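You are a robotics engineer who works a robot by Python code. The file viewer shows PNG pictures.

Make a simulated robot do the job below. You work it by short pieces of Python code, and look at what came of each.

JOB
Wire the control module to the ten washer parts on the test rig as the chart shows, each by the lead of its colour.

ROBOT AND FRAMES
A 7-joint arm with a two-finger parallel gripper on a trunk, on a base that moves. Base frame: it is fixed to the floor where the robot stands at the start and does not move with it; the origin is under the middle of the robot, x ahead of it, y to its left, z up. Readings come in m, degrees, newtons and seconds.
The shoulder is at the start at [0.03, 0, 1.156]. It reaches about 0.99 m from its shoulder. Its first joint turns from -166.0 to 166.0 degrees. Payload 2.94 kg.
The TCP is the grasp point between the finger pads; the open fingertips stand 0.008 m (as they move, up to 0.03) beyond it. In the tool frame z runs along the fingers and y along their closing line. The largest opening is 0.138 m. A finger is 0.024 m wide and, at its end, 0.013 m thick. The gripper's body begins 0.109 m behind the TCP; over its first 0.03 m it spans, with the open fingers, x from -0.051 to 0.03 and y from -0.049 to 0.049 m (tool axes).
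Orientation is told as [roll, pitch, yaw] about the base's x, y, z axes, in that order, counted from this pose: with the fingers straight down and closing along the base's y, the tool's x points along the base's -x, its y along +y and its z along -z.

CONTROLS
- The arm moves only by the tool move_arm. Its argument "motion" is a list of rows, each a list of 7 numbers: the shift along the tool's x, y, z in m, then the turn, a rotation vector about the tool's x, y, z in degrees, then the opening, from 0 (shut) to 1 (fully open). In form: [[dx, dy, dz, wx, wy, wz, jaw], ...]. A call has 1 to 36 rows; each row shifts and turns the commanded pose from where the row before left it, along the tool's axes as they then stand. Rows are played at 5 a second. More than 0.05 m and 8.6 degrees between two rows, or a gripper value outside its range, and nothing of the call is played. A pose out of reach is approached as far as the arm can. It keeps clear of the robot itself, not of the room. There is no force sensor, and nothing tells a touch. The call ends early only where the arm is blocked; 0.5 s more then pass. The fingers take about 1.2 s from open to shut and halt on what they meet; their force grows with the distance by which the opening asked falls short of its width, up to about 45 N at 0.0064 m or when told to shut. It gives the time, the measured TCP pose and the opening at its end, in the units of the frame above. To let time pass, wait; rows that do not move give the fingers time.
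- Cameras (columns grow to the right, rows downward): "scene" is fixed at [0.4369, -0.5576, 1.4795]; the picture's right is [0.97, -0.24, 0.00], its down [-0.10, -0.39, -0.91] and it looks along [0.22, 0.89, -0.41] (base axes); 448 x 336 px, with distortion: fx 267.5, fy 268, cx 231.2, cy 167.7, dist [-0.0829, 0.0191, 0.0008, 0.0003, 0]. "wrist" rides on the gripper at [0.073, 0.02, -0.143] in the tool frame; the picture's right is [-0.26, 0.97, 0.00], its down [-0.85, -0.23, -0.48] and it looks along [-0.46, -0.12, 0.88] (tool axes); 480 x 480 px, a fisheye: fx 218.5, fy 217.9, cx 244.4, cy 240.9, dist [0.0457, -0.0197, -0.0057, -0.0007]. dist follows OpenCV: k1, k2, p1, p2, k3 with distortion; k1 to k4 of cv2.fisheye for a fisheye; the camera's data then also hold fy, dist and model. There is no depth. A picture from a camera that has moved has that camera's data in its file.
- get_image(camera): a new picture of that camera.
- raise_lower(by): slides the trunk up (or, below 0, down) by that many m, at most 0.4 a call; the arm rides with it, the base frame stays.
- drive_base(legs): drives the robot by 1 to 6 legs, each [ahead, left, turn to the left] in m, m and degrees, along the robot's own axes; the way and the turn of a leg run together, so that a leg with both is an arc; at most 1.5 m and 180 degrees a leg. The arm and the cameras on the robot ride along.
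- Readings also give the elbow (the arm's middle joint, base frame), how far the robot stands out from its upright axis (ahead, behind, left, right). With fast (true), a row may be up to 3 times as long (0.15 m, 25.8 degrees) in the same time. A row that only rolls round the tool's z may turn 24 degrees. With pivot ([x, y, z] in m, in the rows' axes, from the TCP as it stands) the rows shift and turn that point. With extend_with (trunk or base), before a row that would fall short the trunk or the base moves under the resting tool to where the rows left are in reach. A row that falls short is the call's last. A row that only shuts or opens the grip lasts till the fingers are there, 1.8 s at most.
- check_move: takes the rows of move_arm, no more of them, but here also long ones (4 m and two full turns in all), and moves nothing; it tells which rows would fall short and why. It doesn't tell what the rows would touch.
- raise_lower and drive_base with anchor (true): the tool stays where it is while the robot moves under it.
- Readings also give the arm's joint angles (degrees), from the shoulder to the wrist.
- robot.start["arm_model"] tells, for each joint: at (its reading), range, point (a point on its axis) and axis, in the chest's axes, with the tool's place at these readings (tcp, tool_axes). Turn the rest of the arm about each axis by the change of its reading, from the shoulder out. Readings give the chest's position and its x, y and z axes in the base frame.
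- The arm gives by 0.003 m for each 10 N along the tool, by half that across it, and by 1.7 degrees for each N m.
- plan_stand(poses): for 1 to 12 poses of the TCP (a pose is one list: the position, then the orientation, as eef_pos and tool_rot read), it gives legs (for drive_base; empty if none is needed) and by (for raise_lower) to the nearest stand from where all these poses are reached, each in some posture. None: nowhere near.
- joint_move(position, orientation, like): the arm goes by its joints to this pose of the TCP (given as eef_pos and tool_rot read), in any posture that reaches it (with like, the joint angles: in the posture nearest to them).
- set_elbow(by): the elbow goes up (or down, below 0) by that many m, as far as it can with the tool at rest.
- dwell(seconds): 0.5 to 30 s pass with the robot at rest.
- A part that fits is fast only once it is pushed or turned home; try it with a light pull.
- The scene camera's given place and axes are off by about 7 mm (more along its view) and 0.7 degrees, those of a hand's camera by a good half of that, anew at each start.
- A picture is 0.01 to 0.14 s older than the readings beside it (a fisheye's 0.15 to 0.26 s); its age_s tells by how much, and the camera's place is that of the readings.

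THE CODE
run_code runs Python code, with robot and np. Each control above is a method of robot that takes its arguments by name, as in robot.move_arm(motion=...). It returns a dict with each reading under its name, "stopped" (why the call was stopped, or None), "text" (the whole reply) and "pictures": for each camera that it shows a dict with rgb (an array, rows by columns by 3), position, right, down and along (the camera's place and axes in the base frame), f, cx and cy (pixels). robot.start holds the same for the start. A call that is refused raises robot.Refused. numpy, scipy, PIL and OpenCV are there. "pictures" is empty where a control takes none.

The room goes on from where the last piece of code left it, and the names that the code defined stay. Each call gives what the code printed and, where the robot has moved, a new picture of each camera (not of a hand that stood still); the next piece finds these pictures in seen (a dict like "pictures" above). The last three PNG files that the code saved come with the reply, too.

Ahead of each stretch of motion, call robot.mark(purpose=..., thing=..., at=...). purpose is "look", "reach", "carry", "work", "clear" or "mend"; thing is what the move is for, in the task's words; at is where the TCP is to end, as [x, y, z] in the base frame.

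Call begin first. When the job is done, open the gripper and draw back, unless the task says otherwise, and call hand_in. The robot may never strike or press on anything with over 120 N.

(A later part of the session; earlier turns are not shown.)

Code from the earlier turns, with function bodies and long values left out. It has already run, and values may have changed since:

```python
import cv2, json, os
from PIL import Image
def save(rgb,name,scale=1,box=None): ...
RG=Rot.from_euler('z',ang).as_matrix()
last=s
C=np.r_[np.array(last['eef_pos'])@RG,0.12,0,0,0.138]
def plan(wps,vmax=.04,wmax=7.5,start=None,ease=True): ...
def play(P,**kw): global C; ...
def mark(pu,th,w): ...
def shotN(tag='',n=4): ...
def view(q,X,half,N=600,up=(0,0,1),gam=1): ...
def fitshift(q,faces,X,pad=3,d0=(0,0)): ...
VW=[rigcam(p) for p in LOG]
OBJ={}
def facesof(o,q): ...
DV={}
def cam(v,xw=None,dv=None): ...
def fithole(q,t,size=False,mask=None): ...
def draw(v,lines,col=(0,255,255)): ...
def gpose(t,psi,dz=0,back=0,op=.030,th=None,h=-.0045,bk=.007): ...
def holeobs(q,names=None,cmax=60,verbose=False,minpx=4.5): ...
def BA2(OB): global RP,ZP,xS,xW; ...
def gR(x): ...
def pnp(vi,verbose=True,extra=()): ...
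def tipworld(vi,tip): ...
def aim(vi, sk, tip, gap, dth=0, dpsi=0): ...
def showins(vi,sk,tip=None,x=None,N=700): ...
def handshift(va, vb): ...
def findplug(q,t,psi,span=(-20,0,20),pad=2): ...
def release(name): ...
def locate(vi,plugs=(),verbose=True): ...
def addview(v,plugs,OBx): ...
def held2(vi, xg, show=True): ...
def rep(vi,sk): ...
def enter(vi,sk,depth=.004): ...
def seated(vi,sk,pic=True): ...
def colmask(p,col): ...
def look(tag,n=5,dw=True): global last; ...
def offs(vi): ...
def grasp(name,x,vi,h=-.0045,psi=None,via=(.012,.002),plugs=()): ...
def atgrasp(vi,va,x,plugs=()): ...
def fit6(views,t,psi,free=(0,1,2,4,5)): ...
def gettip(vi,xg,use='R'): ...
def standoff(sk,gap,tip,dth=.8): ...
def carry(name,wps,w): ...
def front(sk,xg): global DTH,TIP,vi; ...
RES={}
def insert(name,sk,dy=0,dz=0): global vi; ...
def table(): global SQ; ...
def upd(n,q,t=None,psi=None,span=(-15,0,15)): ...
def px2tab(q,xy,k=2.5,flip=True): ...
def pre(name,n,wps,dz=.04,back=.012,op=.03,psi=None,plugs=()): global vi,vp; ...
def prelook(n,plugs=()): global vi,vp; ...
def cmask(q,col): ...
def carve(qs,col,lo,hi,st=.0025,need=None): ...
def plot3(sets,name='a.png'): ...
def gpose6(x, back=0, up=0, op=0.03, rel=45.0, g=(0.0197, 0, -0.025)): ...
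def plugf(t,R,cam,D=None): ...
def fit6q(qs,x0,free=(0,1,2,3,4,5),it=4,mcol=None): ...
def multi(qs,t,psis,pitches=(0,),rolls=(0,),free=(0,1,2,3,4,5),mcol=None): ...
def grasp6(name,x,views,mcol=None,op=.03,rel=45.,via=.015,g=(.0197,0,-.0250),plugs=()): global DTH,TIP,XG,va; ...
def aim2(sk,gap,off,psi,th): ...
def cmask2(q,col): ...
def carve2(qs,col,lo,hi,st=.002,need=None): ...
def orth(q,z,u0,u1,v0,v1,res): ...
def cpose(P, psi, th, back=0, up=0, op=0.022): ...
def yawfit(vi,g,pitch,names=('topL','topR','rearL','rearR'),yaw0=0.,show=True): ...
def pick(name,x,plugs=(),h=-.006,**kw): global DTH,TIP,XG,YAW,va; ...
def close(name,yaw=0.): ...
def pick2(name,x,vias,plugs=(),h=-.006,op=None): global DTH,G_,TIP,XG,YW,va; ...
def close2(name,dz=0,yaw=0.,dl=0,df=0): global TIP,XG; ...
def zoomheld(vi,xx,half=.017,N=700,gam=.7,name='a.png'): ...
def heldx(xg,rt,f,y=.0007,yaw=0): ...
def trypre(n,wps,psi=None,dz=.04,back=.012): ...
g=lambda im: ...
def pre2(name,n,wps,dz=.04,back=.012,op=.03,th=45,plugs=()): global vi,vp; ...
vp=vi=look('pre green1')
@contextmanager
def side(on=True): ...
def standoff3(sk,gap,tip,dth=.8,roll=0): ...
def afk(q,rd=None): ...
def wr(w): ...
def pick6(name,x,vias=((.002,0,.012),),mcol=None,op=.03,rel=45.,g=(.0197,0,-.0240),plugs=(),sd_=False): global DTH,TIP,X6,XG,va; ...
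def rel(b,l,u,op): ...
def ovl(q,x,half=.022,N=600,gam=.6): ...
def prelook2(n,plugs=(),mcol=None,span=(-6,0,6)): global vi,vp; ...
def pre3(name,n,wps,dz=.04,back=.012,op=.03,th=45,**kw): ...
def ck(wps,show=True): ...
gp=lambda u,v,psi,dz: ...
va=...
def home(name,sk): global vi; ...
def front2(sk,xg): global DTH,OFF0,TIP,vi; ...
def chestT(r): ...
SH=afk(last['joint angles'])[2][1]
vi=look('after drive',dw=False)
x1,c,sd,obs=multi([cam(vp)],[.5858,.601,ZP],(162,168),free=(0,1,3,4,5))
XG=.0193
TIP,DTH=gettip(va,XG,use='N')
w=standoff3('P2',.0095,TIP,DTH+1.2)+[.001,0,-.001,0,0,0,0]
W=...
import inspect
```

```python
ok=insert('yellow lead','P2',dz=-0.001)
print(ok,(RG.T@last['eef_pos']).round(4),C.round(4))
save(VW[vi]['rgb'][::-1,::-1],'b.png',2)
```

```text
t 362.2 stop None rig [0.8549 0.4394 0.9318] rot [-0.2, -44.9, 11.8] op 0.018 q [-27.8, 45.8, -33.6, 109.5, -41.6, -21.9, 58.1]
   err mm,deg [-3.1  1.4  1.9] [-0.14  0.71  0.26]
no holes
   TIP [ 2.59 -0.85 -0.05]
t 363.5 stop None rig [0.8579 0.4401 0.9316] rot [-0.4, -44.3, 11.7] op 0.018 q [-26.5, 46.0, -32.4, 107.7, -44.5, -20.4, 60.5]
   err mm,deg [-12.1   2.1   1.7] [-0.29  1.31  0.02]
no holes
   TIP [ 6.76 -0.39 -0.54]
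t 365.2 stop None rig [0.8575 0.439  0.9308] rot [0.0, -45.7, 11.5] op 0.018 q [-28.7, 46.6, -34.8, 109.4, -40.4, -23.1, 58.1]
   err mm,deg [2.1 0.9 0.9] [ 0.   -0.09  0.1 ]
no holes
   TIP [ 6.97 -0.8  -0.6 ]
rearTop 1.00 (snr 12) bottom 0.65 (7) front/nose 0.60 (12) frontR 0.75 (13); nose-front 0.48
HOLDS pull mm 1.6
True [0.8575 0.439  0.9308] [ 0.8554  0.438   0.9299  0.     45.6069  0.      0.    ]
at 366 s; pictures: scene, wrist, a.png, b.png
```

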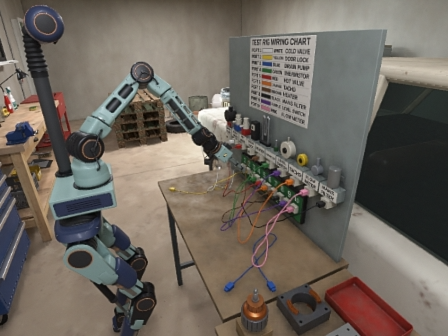

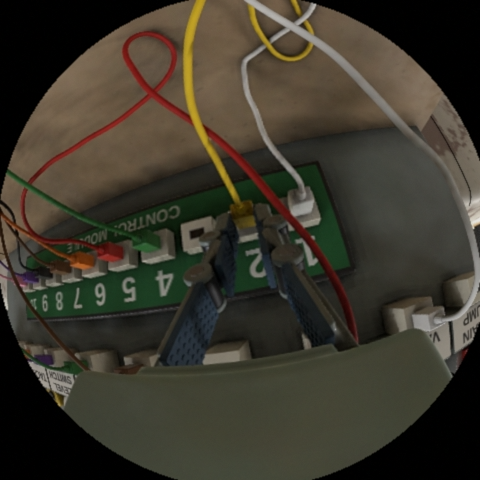

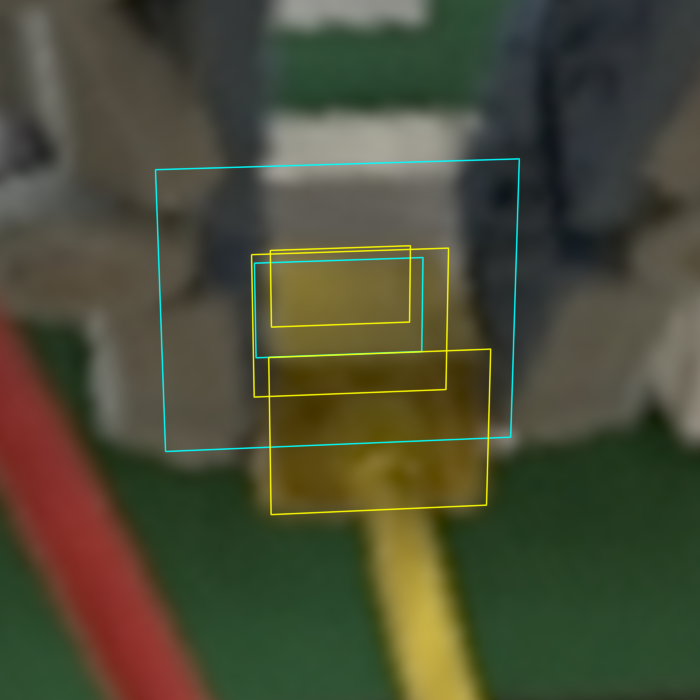

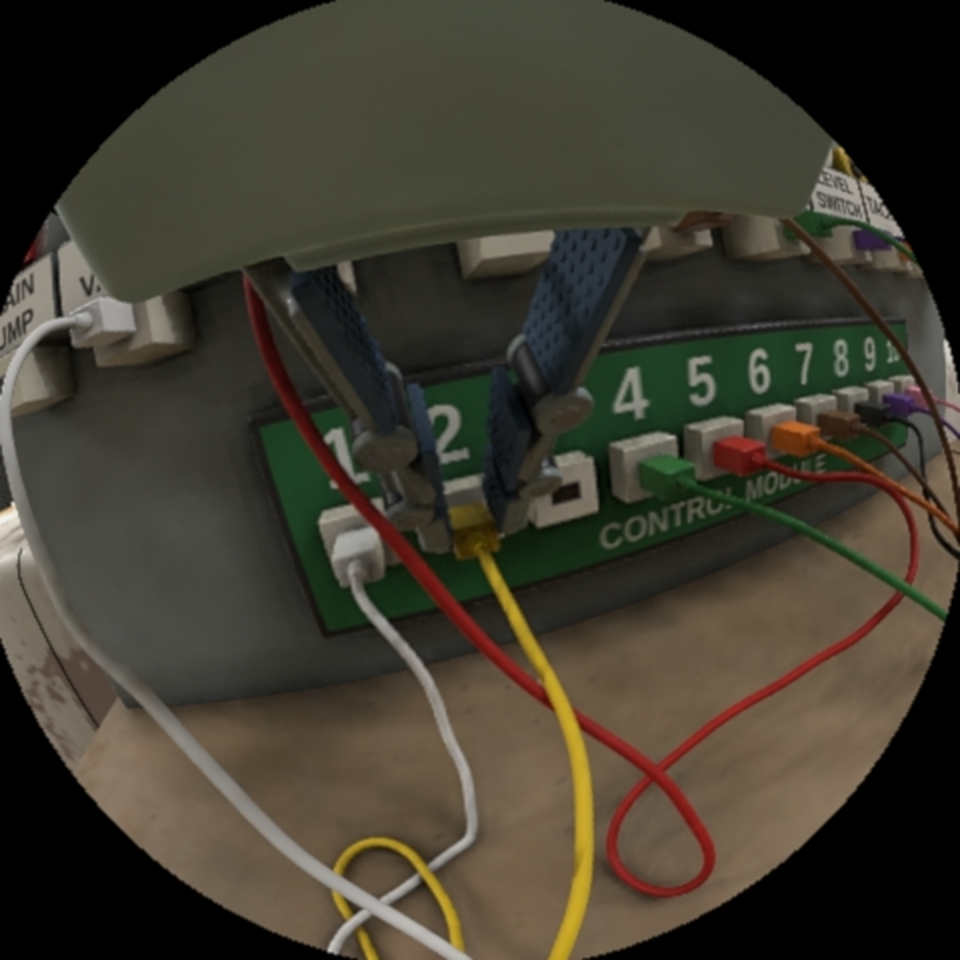

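```python
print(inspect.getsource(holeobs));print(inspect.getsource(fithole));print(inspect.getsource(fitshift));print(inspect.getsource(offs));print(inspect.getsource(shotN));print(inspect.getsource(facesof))
for k,vv_ in RES.items(): print(k,vv_[0].round(1),vv_[1].round(1),round(vv_[2]*1e3,1))
for i,q_ in enumerate(VW):
    if i>len(VW)-45: print(i,q_.get('tag'),q_['C'].round(4),(offs(i)*1e3).round(1) if i in DV else None)
```

```text
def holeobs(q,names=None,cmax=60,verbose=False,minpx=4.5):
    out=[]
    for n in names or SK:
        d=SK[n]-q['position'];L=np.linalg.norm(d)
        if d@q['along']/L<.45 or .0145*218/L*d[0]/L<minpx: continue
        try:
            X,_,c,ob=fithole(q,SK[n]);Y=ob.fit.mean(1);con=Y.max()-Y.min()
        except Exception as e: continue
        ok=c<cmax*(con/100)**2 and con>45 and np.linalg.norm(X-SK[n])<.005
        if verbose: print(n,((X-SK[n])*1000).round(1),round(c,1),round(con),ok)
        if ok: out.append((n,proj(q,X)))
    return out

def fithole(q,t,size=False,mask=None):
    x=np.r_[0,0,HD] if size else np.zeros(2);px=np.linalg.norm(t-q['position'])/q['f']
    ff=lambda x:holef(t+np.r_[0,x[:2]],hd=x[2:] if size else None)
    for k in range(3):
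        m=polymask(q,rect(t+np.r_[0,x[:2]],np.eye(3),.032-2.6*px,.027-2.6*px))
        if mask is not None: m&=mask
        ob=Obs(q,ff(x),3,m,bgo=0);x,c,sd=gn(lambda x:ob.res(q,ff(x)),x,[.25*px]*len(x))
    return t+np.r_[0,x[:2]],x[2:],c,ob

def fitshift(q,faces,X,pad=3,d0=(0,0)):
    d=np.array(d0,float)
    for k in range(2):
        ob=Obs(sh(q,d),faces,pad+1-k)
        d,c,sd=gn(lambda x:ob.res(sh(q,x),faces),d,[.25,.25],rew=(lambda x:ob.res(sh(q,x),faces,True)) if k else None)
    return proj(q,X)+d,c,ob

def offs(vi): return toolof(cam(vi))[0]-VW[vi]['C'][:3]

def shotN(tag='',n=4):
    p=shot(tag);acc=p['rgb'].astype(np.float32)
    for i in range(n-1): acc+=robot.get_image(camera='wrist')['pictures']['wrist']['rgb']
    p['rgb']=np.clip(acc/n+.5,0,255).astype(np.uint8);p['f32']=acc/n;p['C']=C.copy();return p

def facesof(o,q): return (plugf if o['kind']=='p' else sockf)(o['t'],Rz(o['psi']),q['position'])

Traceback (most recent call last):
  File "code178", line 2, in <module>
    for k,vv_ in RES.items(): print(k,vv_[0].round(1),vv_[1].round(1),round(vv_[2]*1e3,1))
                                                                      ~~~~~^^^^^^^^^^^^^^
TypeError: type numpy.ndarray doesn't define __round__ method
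at 366 s; pictures: none, as the robot has not moved
```

```python
for k,vv_ in RES.items(): print(k,[np.round(np.array(a)*(1 if i<2 else 1e3),1).tolist() for i,a in enumerate(vv_)])
print(VW[-1].keys())
for i,q_ in enumerate(VW):
    if i>len(VW)-40: print(i,q_['C'].round(4),(offs(i)*1e3).round(1),i in DV)
print(holeobs(cam(vi),verbose=True,cmax=45))
```

```text
P7 [[10.0, -0.2, -0.1], [9.9, -0.2, 0.1], [-6.6, -1.0, 0.7]]
P8 [[8.6, 0.1, -0.2], [8.4, 0.0, -0.1], [-7.9, 1.1, 1.1]]
mains [[7.9, -0.4, 0.6], [8.0, -0.3, 0.5], [-8.7, 0.0, 1.5]]
heater [[8.0, 0.1, 0.4], [7.8, 0.1, 0.4], [-8.5, 1.6, 1.3]]
P1 [[8.3, 0.2, -0.3], [8.3, 0.1, -0.2], [-8.2, 0.7, 1.3]]
cold [[8.3, 0.3, 0.1], [8.1, 0.3, 0.2], [-8.3, 2.2, 1.0]]
P6 [[9.0, 0.2, 0.0], [8.9, 0.2, 0.1], [-7.6, 1.7, 1.2]]
tacho [[10.1, -0.1, -0.3], [10.0, -0.1, -0.2], [-6.5, 0.5, 0.9]]
P9 [[7.9, -0.7, 0.8], [8.6, -0.0, 0.4], [-8.6, -0.1, 3.2]]
therm [[4.8, 0.1, 0.8], [4.6, 0.1, 0.9], [-11.7, 1.2, 0.8]]
P4 [[9.1, -0.6, 0.2], [9.0, -0.4, 0.1], [-7.3, 0.6, 2.8]]
P10 [[8.6, 0.3, -0.8], [10.1, -0.4, -0.0], [-10.9, 1.3, 0.4]]
flow [[10.3, 0.5, -0.6], [9.7, 0.1, 0.2], [-6.2, 2.1, 1.2]]
level [[7.2, -0.4, 0.1], [7.3, 0.4, -0.0], -10.3]
P2 [[6.8, -0.4, -0.5], [7.0, -0.8, -0.6], -12.1]
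dict_keys(['position', 'right', 'down', 'along', 'f', 'cx', 'cy', 'fy', 'dist', 'model', 'age_s', 'rgb', 'tag', 'read', 'f32', 'C'])
101 [ 0.8458  0.2278  1.0492  0.     45.3     0.      0.    ] [-1.9  1.3  0.3] True
102 [ 0.8576  0.2278  1.0492  0.     45.3     0.      0.    ] [-11.7   1.2   0.8] True
103 [ 0.8427  0.2278  1.0492  0.     45.3     0.      0.    ] [2.7 1.2 0.3] True
104 [  0.5624  -0.0197   0.8765 153.      42.       0.       0.028 ] [ 4.4  2.4 -0.4] True
105 [  0.5473  -0.015    0.8349 151.2     43.       0.       0.027 ] [4.  2.9 0.2] True
106 [  0.8378   0.3661   0.9074   0.      45.7    -90.       0.    ] [ 2.8 -0.   2.6] True
107 [  0.8544   0.3676   0.9046   0.      45.     -90.       0.    ] [-0.8 -0.   2.8] True
108 [  0.8668   0.3676   0.9046   0.      45.     -90.       0.    ] [-7.3  0.6  2.8] True
109 [  0.8563   0.3676   0.9046   0.      45.     -90.       0.    ] [ 2.6 -0.1  2.8] True
110 [ 0.722  0.47   0.885 13.    45.     0.     0.006] [0.2 1.7 0.7] True
111 [ 0.7915  0.4954  0.848  11.     45.      0.      0.027 ] [ 1.5 -0.3  1.6] True
112 [ 0.7896  0.487   0.832  14.3    45.      0.      0.026 ] [1.6 1.7 0.9] True
113 [ 0.8388  0.054   0.9297  0.     46.4856  0.      0.    ] [3.5 1.1 0.4] True
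114 [ 0.8546  0.0538  0.9298  0.     45.4     0.      0.    ] [0.5 1.2 1.8] False
115 [ 0.8675  0.0538  0.9298  0.     45.4     0.      0.    ] [-6.2  1.3  2.1] False
116 [ 0.8705  0.0538  0.9298  0.     45.4     0.      0.    ] [-10.9   1.3   0.4] False
117 [ 0.8564  0.0538  0.9298  0.     45.4     0.      0.    ] [4.2 0.6 0.4] False
118 [ 0.6767  0.3346  0.874  62.177  45.      0.      0.03  ] [ 2.2  1.1 -0.1] True
119 [ 0.6788  0.3453  0.832  60.7    45.      0.      0.03  ] [ 2.5 -0.4  0.9] True
120 [ 0.8264 -0.0238  1.0496  0.     46.6711  0.      0.    ] [2.3 1.8 0.9] True
121 [ 0.8441 -0.0249  1.0489  0.     45.9     0.      0.    ] [-0.6  1.6  1.1] True
122 [ 0.8559 -0.0249  1.0489  0.     45.9     0.      0.    ] [-6.2  2.1  1.2] True
123 [ 0.8465 -0.0249  1.0489  0.     45.9     0.      0.    ] [2.2 2.  1.3] True
124 [ 0.8445 -0.0249  1.0489  0.     45.9     0.      0.    ] [3.4 1.5 1.2] True
125 [   0.5431   -0.0532    0.8344 -154.       33.        0.        0.03  ] [2.8 0.3 2.1] False
126 [   0.6675   -0.1374    0.8347 -100.       33.        0.        0.    ] [3.  0.6 1.2] False
127 [  0.5982  -0.0946   0.8659 -86.6     42.5      0.       0.03  ] [ 4.4 -0.3 -0.5] True
128 [  0.6023  -0.0981   0.8332 -85.6     42.7      0.       0.03  ] [ 2.5 -0.2 -0. ] True
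129 [ 0.8275  0.1443  1.0494  0.     46.0572  0.      0.    ] [1.6 0.  0.2] True
130 [ 0.8457  0.1452  1.049   0.     46.3353  0.      0.    ] [-3.4 -1.4  0.8] True
131 [ 0.8581  0.1452  1.049   0.     46.3353  0.      0.    ] [-10.8  -0.5   1.3] True
132 [ 0.8438  0.1452  1.049   0.     46.3353  0.      0.    ] [3.3 0.5 0.4] True
133 [ 0.7007  0.3536  1.0947 14.8    45.      0.      0.03  ] [1.7 1.4 1.9] True
134 [  0.6023   0.6689   0.8694 175.      43.       0.       0.03  ] [1.2 0.5 2.7] False
135 [  0.6046   0.6454   0.8326 176.      43.7      0.       0.03  ] [-0.6  1.6  1.2] True
136 [ 0.8407  0.4382  0.9296  0.     44.9861  0.      0.    ] [0.2 1.  0. ] False
137 [ 0.858   0.438   0.9299  0.     45.6069  0.      0.    ] [-4.4  0.3  1.5] False
138 [ 0.87    0.438   0.9299  0.     45.6069  0.      0.    ] [-11.9   0.9   1.5] False
139 [ 0.8554  0.438   0.9299  0.     45.6069  0.      0.    ] [2.3 0.4 0.4] False
P1 [0.  2.2 0.2] 399.8 57 False
P2 [ 0.  -1.7  1.1] 129.0 20 False
P3 [ 0.  -0.3 -0.8] 383.0 63 False
P4 [ 0.  -4.2 -9.5] 155.0 13 False
P5 [ 0.  -1.4 -5. ] 186.1 13 False
P6 [ 0.  -5.4 -0.3] 162.8 7 False
P7 [ 0.  -6.8 -6.1] 170.7 9 False
drain [0.  6.1 2.6] 744.2 93 False
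cold [0.  0.6 2.6] 626.3 61 False
hot [ 0.  -1.1  6.9] 40.5 9 False
door [0.  5.2 0.2] 333.5 11 False
heater [0.  7.2 6.7] 19.6 5 False
therm [ 0.  -0.7 -3.1] 116.3 18 False
[]
at 366 s; pictures: none, as the robot has not moved
```

```python
q=cam(vi)
v1=view(q,np.array([.765,.51,.81]),.075,800,gam=.75,up=(1,0,0))
save(v1['rgb'],'a.png')
T=table();save(T,'c.png')
v2=view(SQ,np.array([.68,.52,.83]),.2,900,gam=.9);save(v2['rgb'],'b.png')
print({k:(o['t'].round(3),round(o['psi'])) for k,o in OBJ.items() if 'yellow' in k or 'blue' in k})
```

```text
{'blue0': (array([ 0.533, -0.058,  0.809]), 206), 'blue1': (array([ 0.551, -0.097,  0.809]), 205), 'yellow0': (array([0.586, 0.648, 0.809]), 175), 'yellow1': (array([0.585, 0.601, 0.809]), 164)}
at 366 s; pictures: a.png, c.png, b.png
```

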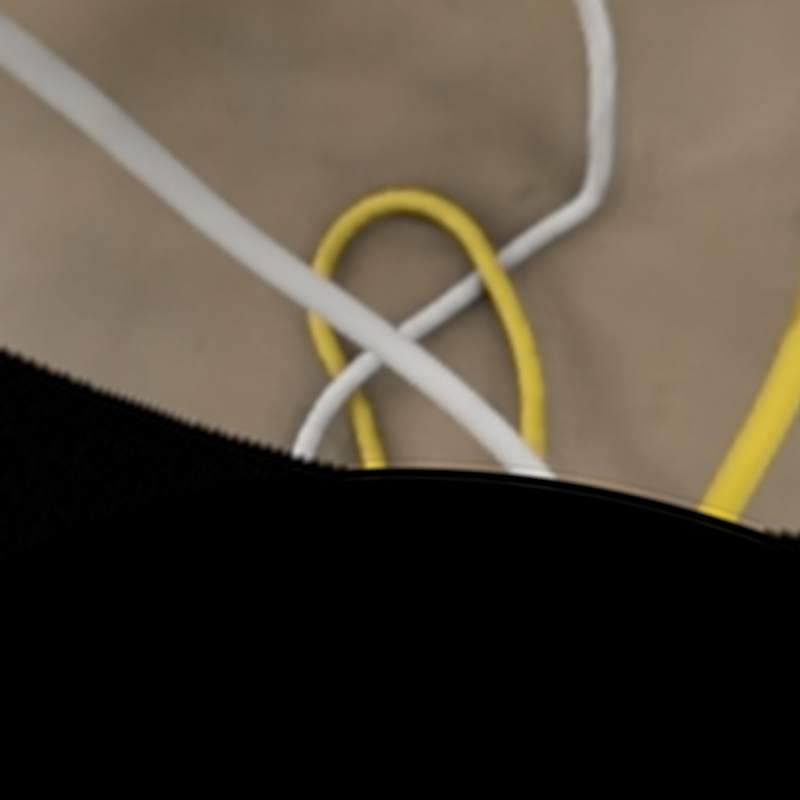

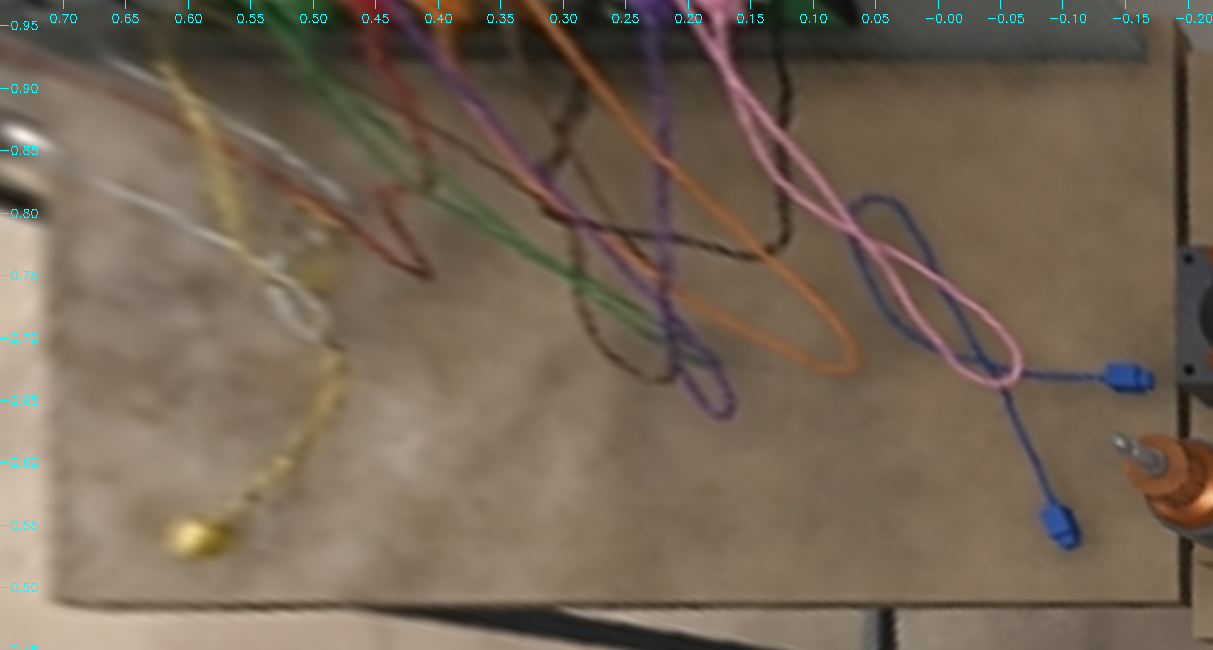

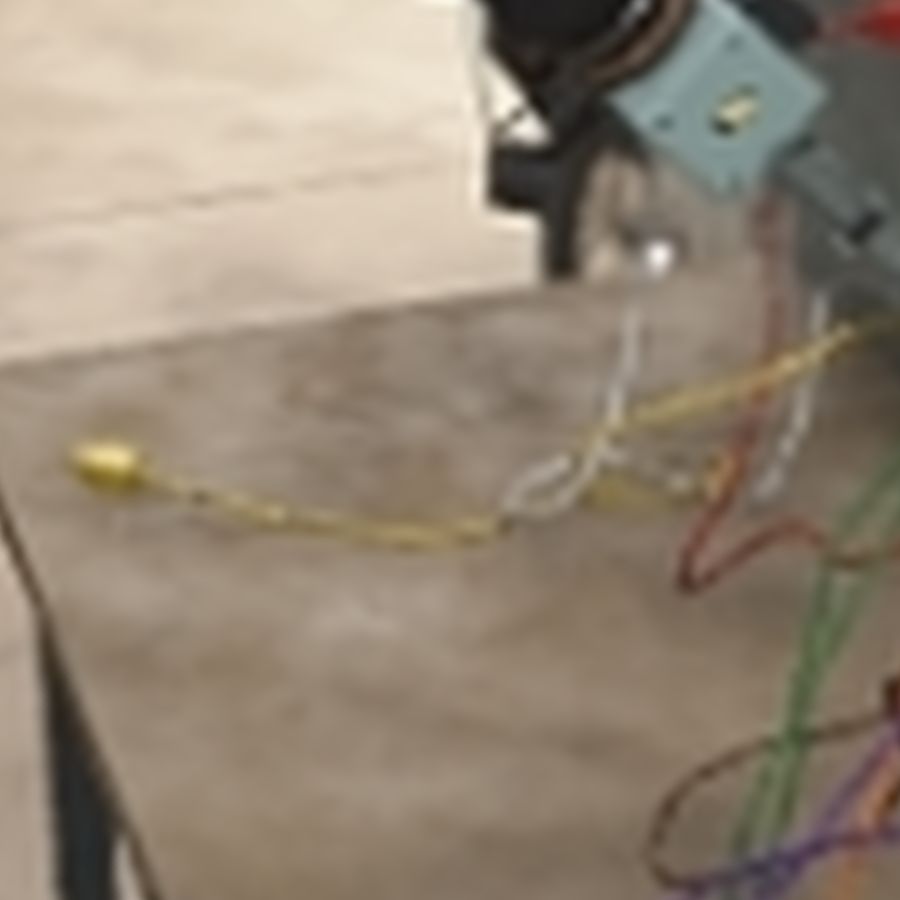

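```python
o0=upd('blue0',SQ,t=[.668,-.15,ZP],psi=-99,span=(-10,0,10));o1=upd('blue1',SQ,psi=-155,span=(-8,0,8))
save(np.hstack([o0.pic(350),o1.pic(350)]),'a.png')
a0=C+[-.038,0,.035,0,0,0,0];a0[6]=.03
wB=gpose(OBJ['blue0']['t'],OBJ['blue0']['psi'],.04,.012)
viaB=[[.72,.39,1.0,-15,45,0,.03],[.63,.18,1.0,-62,45,0,.03],[.645,-.06,.945,-94,45,0,.03]]
ck([a0]+viaB+[wB,gpose(OBJ['blue0']['t'],OBJ['blue0']['psi'])]);print(wB.round(3))
for w_ in viaB+[wB]: print(wr(np.array(w_)).round(3),np.linalg.norm(wr(np.array(w_))-SH).round(3))
save(view(SQ,np.array([.70,.0,.86]),.22,900,gam=.9)['rgb'],'b.png')
save(VW[127]['rgb'][::-1,::-1],'c.png',2)
```

```text
blue0 [  0.6672  -0.1506 -92.4432] 16 [0.0002 0.0002 0.8068]
blue1 [   0.552    -0.0984 -156.5305] 15 [0.0002 0.0002 0.7519]
18 every row is in reach
[  0.669  -0.119   0.874 -92.443  45.      0.      0.03 ]
[0.534 0.44  1.192] 0.338
[0.54  0.35  1.192] 0.352
[0.658 0.132 1.137] 0.548
[0.677 0.073 1.066] 0.602
at 366 s; pictures: scene, wrist, a.png, b.png, c.png
```

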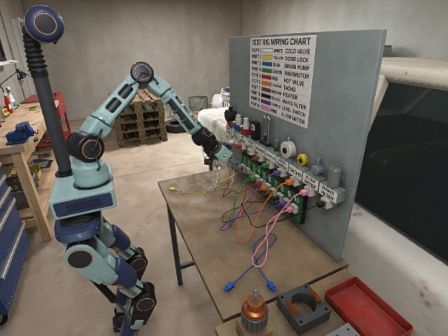

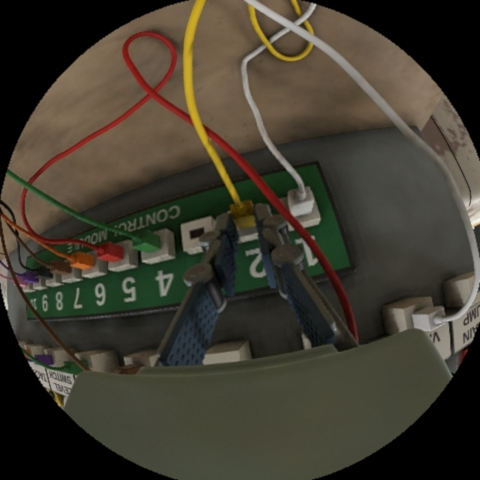

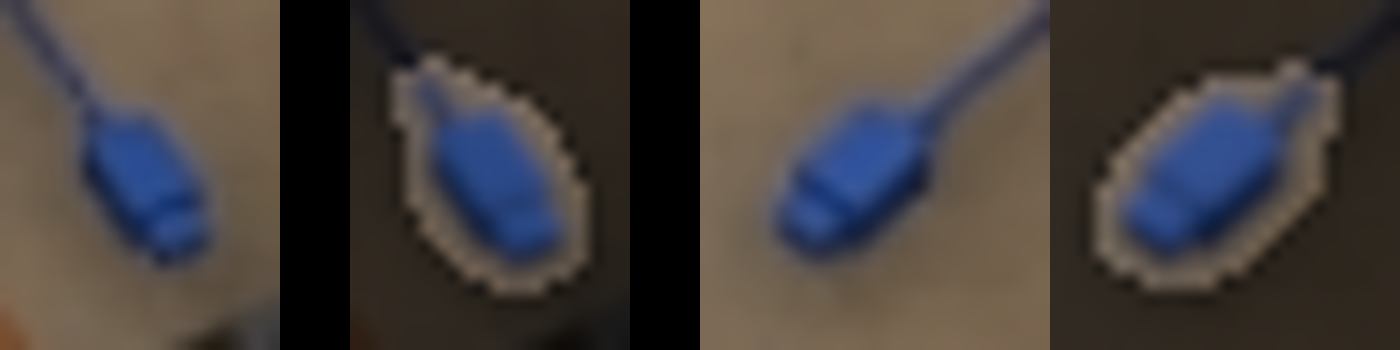

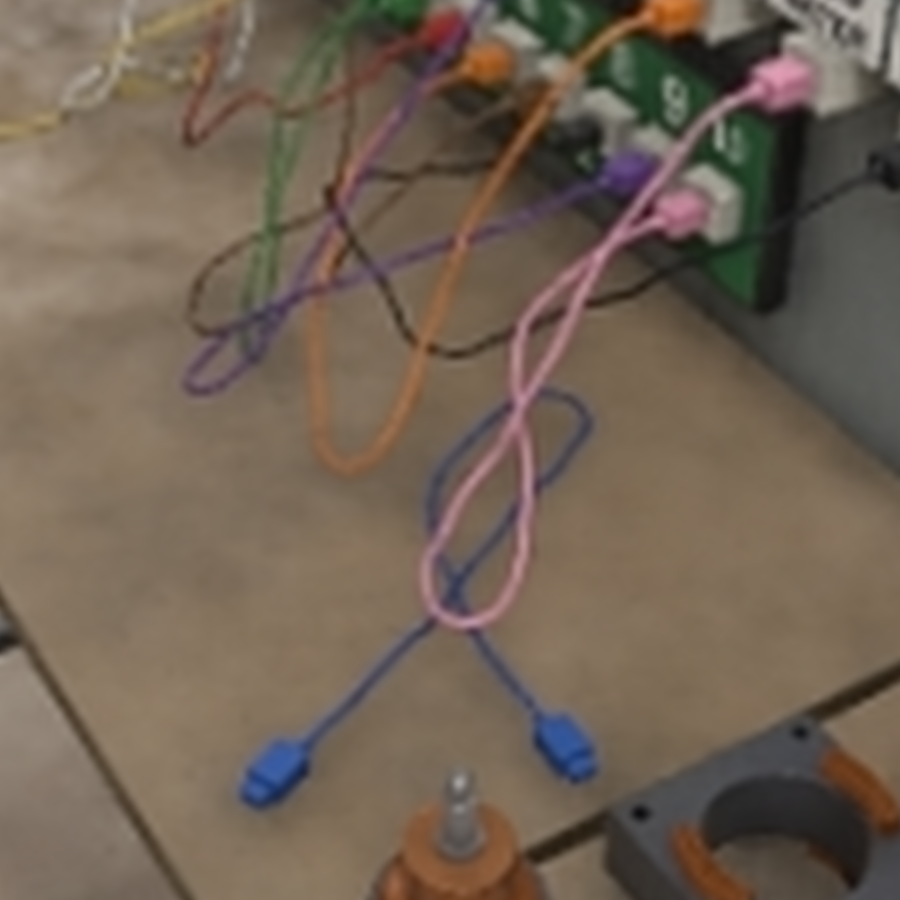

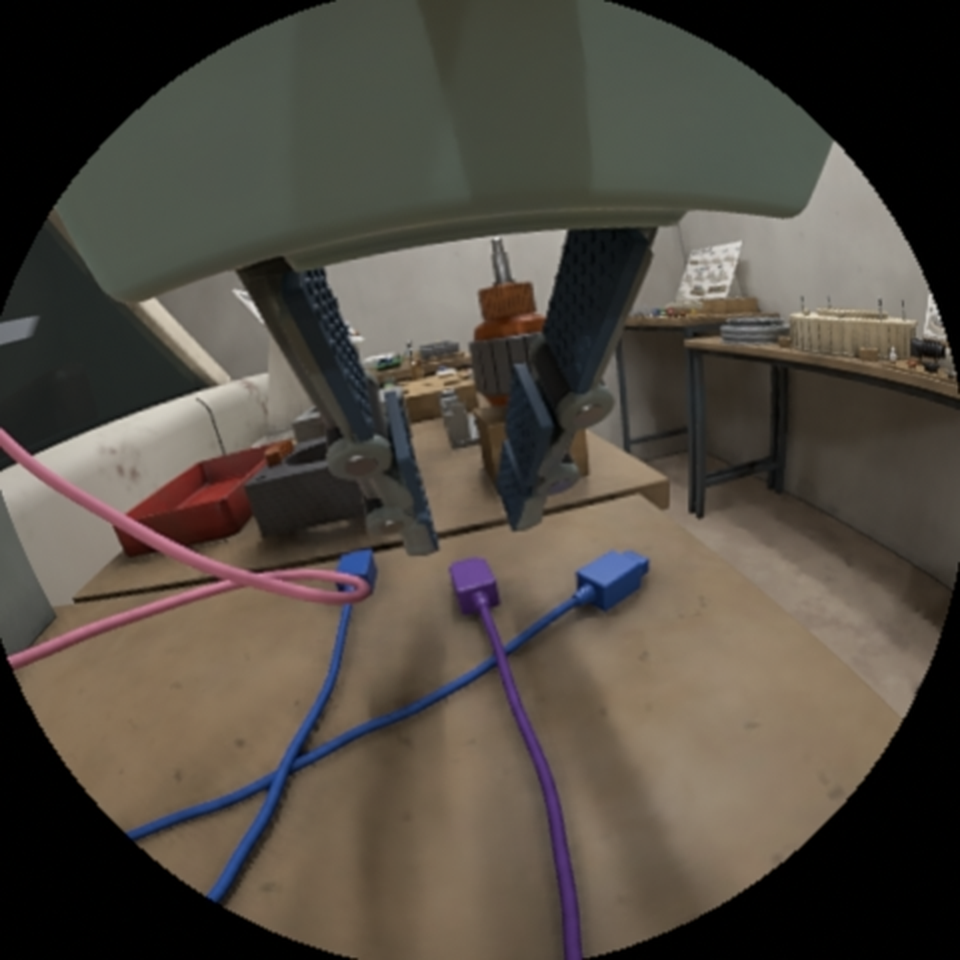

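```python
a=release('yellow lead')
xa,xb=pre3('blue lead','blue0',[a]+viaB,plugs=('blue1',),mcol=None)
```

```text
t 366.5 stop None rig [0.8587 0.4389 0.9312] rot [-0.1, -45.6, 11.5] op 0.0298 q [-28.5, 46.6, -34.6, 109.2, -40.6, -22.9, 58.2]
   err mm,deg [1.3 0.9 1.3] [-0.07  0.01  0.03]
t 371.2 stop None rig [ 0.6715 -0.1146  0.8741] rot [-0.3, -44.7, -80.6] op 0.0298 q [10.1, 72.1, -46.6, 75.2, 5.1, 22.4, 66.8]
   err mm,deg [3.  4.3 0.1] [0.31 0.2  0.23]
loc ['blue1'] [[0.2, -0.1]] off [3.12 2.57 0.35] [0.19 0.05 0.31]
 flat
    [  0.6695  -0.1491   0.8088   1.6226   4.5303 -90.5656] 202.7
    [  0.6676  -0.1546   0.8088   7.6641  -8.9869 -93.3419] 222.2
    [  0.6694  -0.1496   0.8088   2.2621   2.9072 -90.3703] 223.7
 side
    [  0.6673  -0.1482   0.8107  -0.7281  -7.3284 -95.2487] 257.4
    [  0.6667  -0.153    0.8107 -24.625  -12.5741 -93.3678] 302.4
    [  0.6667  -0.1529   0.8107 -24.0166 -12.7783 -93.6288] 315.6
at 372 s; pictures: scene, wrist, a.png, b.png
```

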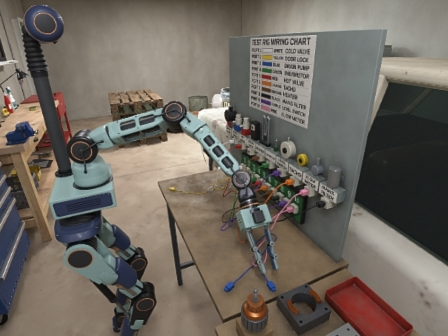

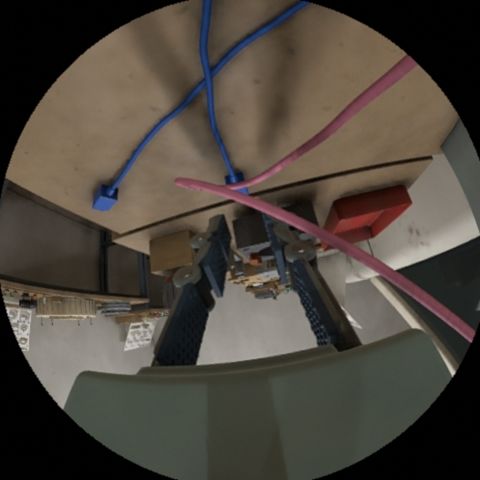

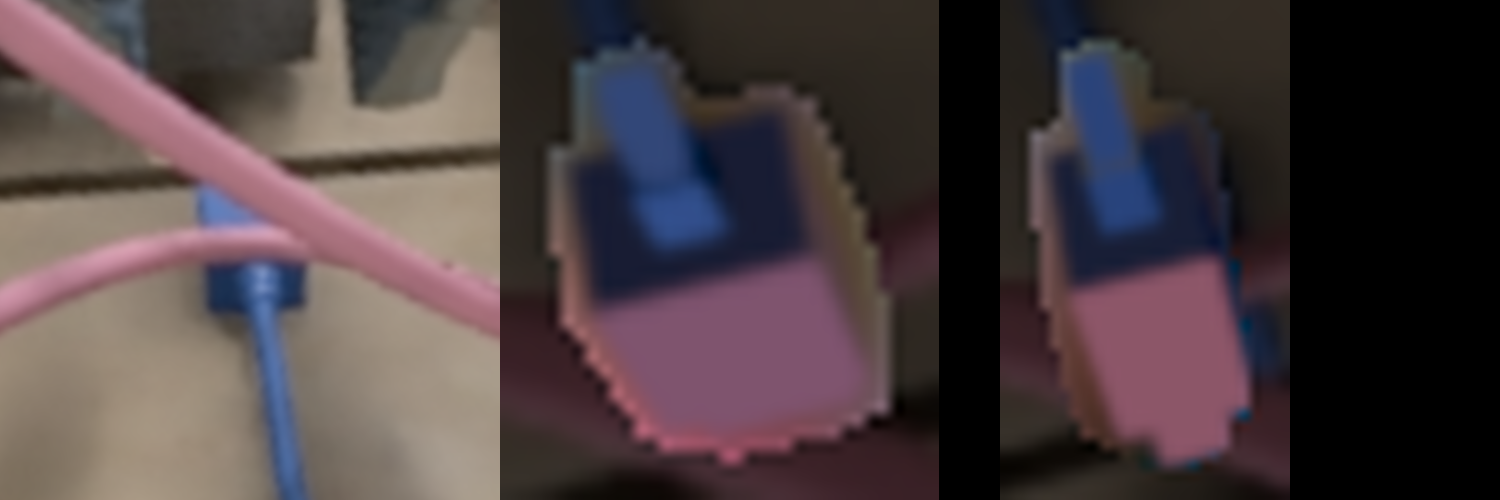

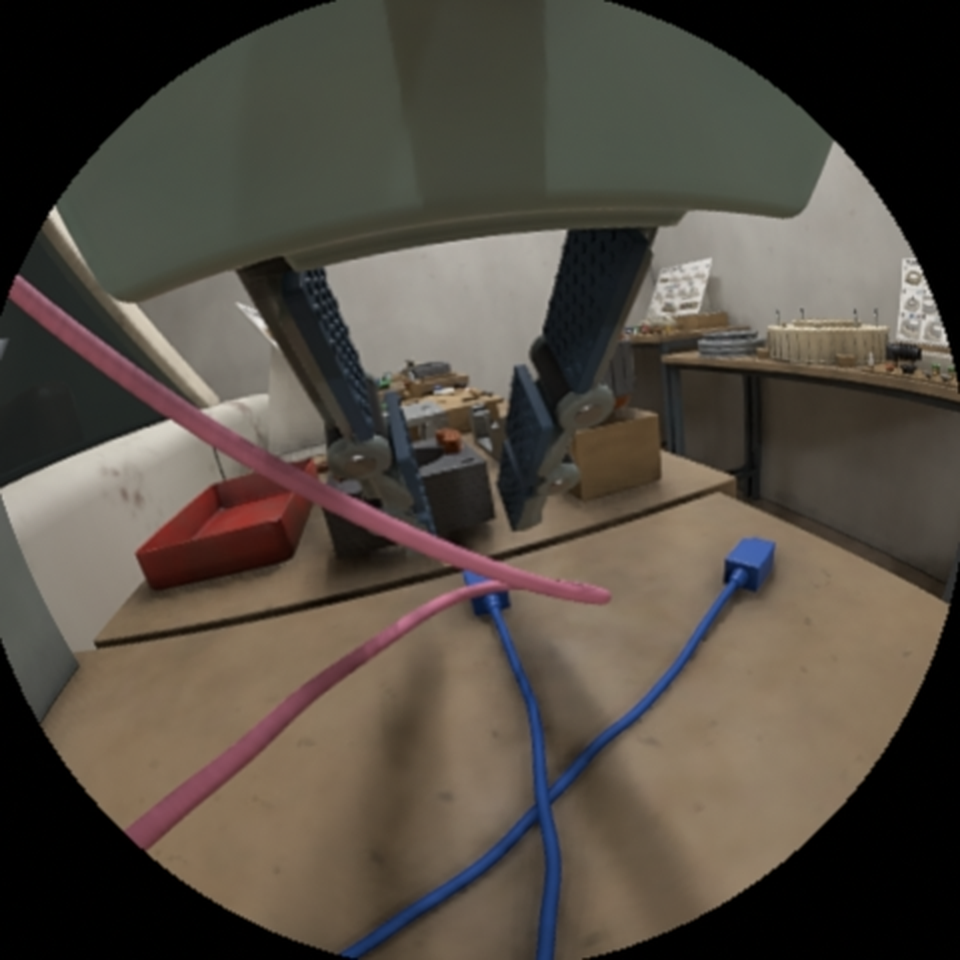

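```python
q=cam(vp)
x_,c_,sd_,obs=multi([q],np.array([.668,-.1505,ZP]),[-96,-92,-88],free=(0,1,5),mcol=('pink',))
x2_,c_,sd_,obs2=multi([cam(127)],np.array([.668,-.1505,ZP]),[-96,-92,-88],free=(0,1,5),mcol=('pink',))
v_=view(q,x_[:3],.03,500,gam=.7)
save(np.hstack([draw(v_,[f[0] for f in plugf(x_[:3],gR(x_),q['position']) if f[1]<13]),obs[0].pic(500),obs2[0].pic(500)[:,500:]]),'a.png')
```

```text
    [  0.6681  -0.1529   0.8088   0.       0.     -92.6142] 32.6
    [  0.6681  -0.1529   0.8088   0.       0.     -92.5254] 32.9
    [  0.6681  -0.1529   0.8088   0.       0.     -92.5846] 33.2
    [  0.6673  -0.1477   0.8088   0.       0.     -93.0574] 31.5
    [  0.6672  -0.1477   0.8088   0.       0.     -93.1183] 31.8
    [  0.6672  -0.1477   0.8088   0.       0.     -93.1393] 32.1
at 372 s; pictures: a.png
```

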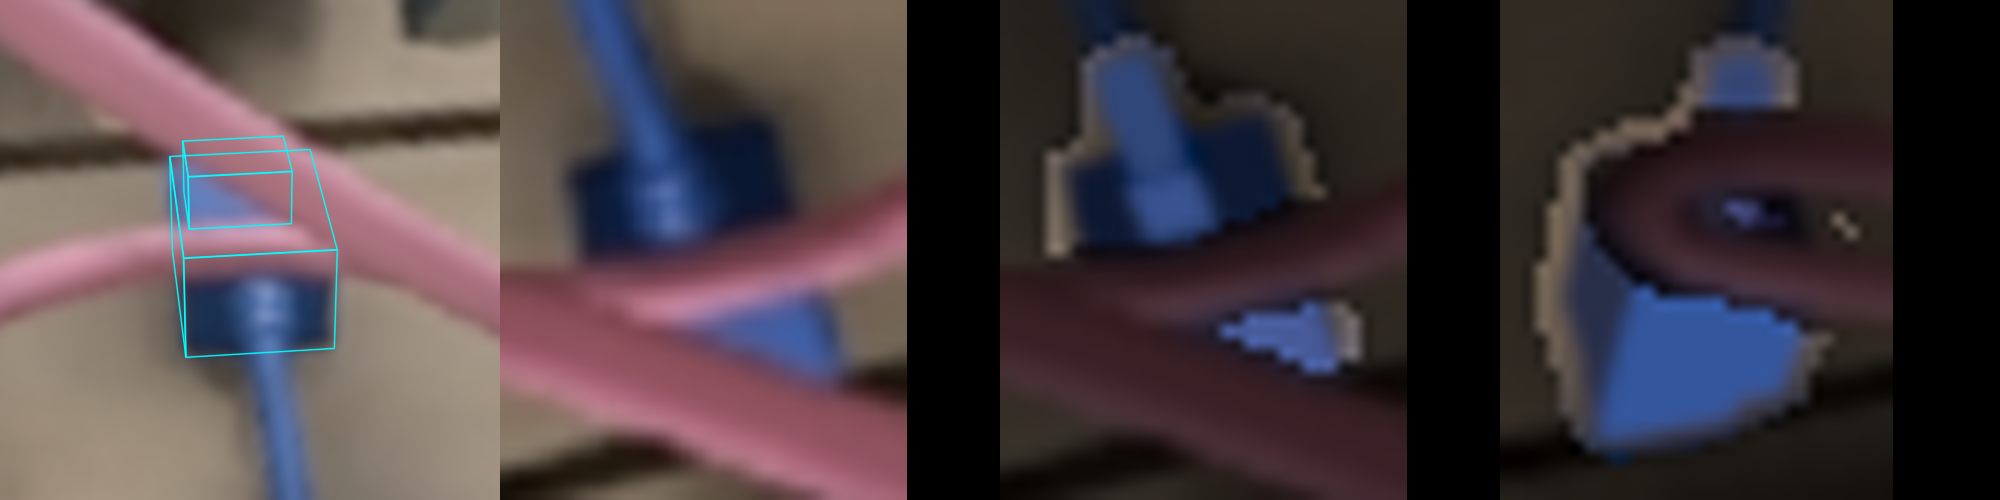

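```python
r_=pick6('blue lead',[.668,-.1518,ZP,0,0,-92.7],plugs=('blue1',),mcol=('pink',))
print(XG,TIP,DTH)
```

```text
t 372.8 stop None rig [ 0.6691 -0.1345  0.8315] rot [-0.2, -44.7, -81.1] op 0.0298 q [13.2, 78.1, -46.1, 69.8, 6.2, 21.6, 68.4]
   err mm,deg [ 3.3  0.2 -0.5] [0.31 0.13 0.06]
loc ['blue1'] [[0.4, -0.0]] off [ 2.7   1.4  -0.55] [0.22 0.08 0.17]
plug [  0.6676  -0.1523   0.8088  -3.8122  -0.8677 -92.5652] 65 in jaws [ 19.2  -0.1 -22.6] from pre [ 18.6   0.3 -22.6] rpy [-3.7 -1.1 -0. ]
   x by z reading 19.5
   x by size [ 25.4  -1.  -25.3] 58
rearTop 2.35 (snr 10) bottom 3.55 (5) front/nose 2.65 (10) frontR 2.70 (20); nose-front 0.48
   pitch -0.8 tip [ 40.22   0.7  -22.56]
0.019115974442095004 [ 0.0402  0.0007 -0.0226] -0.8497255436261905
at 373 s; pictures: scene, wrist, a.png, b.png
```

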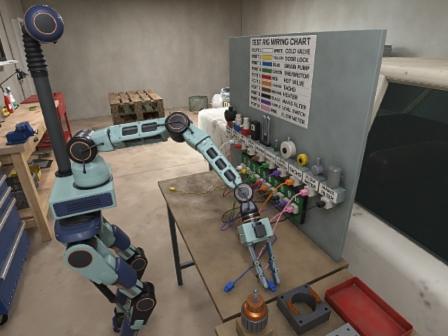

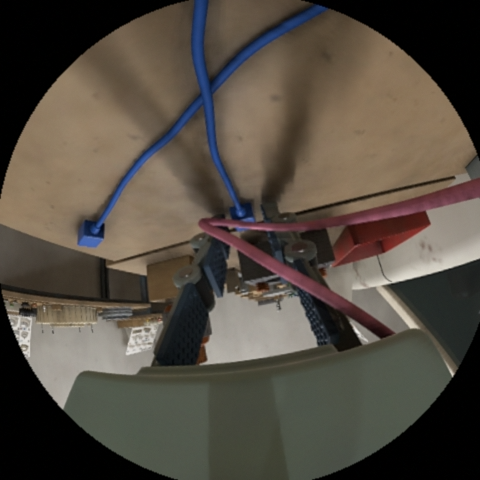

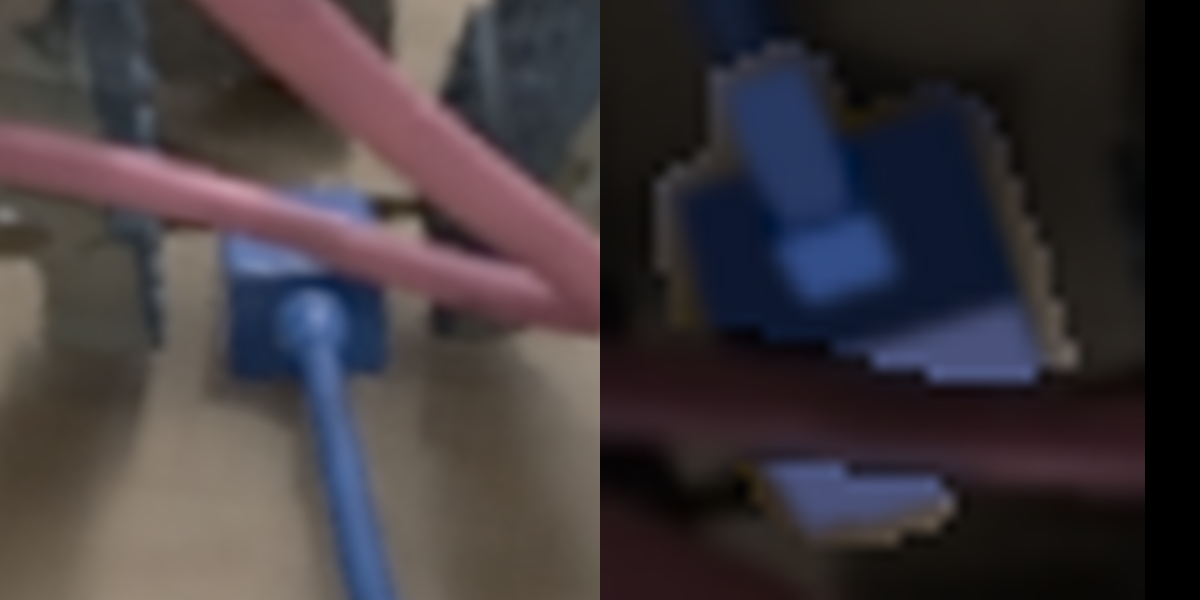

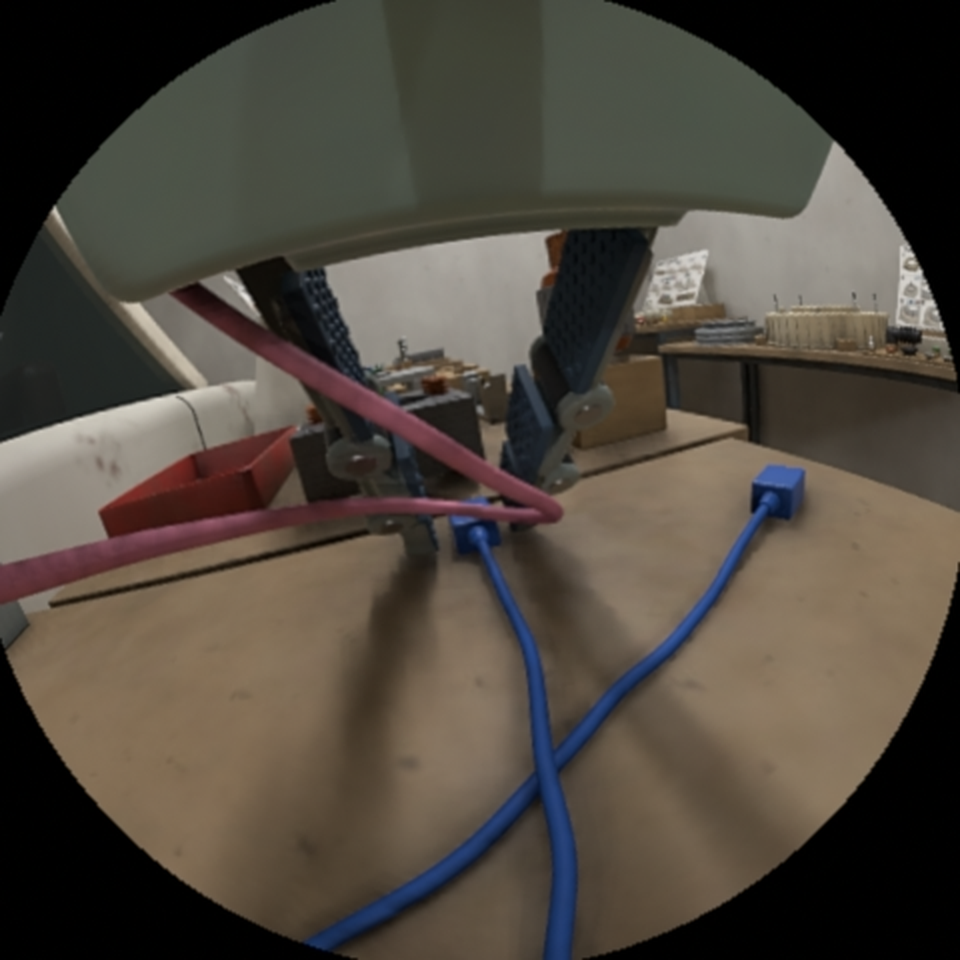

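```python
close2('blue lead',dz=.0018,df=-.0007)
assert .016<last['opening']<.0195
w=standoff3('drain',.0095,TIP,DTH+1.2);print(w.round(4))
wpsB=[C+[-.025,0,.011,0,0,0,0],[.588,-.122,.858,-90,45,0,0],[.565,.02,.875,-85,45,0,0],[.565,.30,.90,-80,45,0,0],[.58,.57,.975,-70,45,0,0],[.64,.685,1.04,-45,45,0,0],[.745,.67,1.052,-12,45.3,0,0]]
ck(wpsB+[w])
```

```text
t 374.2 stop None rig [ 0.6689 -0.1332  0.8336] rot [-0.2, -44.6, -81.1] op 0.0181 q [13.1, 77.8, -46.1, 70.1, 6.1, 21.6, 68.2]
   err mm,deg [ 3.   0.7 -0.2] [0.41 0.12 0.06]
opening 0.0181
[ 0.8283  0.6484  1.051   0.     45.3503  0.      0.    ]
26 every row is in reach
at 374 s; pictures: scene, wrist
```

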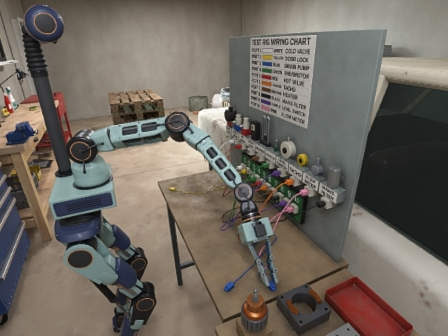

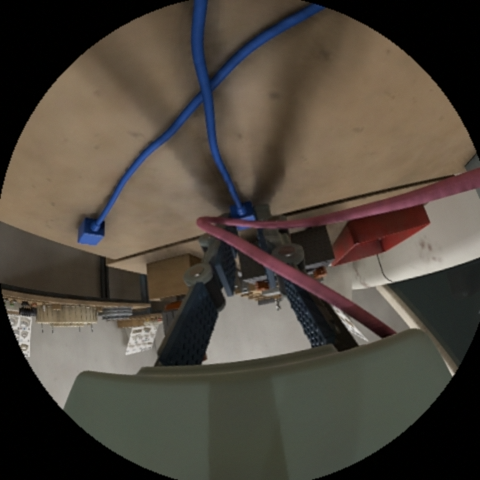

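```python
a=w+[-.022,0,0,0,0,0,0];P=plan(wpsB+[a],vmax=.04);P=np.vstack([P,plan([w],vmax=.012,start=a,ease=False)]);print(len(P))
assert len(P)<=36
mark('carry','blue lead',w);play(P)
front2('drain',XG)
```

```text
34
t 381.5 stop None rig [0.8276 0.6498 1.0525] rot [0.2, -45.3, 11.2] op 0.0181 q [-55.5, 34.5, -37.8, 102.6, -6.2, 8.1, 36.5]
   err mm,deg [-0.7  1.4  1.5] [ 0.14  0.05 -0.06]
pnp ['door'] rms 0.02 off [-0.28  1.03  2.48] [ 0.15 -0.   -0.05]
rearTop 1.55 (snr 13) bottom 1.55 (16) front/nose 0.70 (19) frontR 0.75 (19); nose-front 0.47
   pitch 1.9 tip [ 40.92   0.7  -24.97]
   TIP [-11.57   0.06   1.88]
   before [ 40.92   0.7  -24.36] -0.8 OFF0 -0.3
at 382 s; pictures: scene, wrist, a.png, b.png, c.png
```

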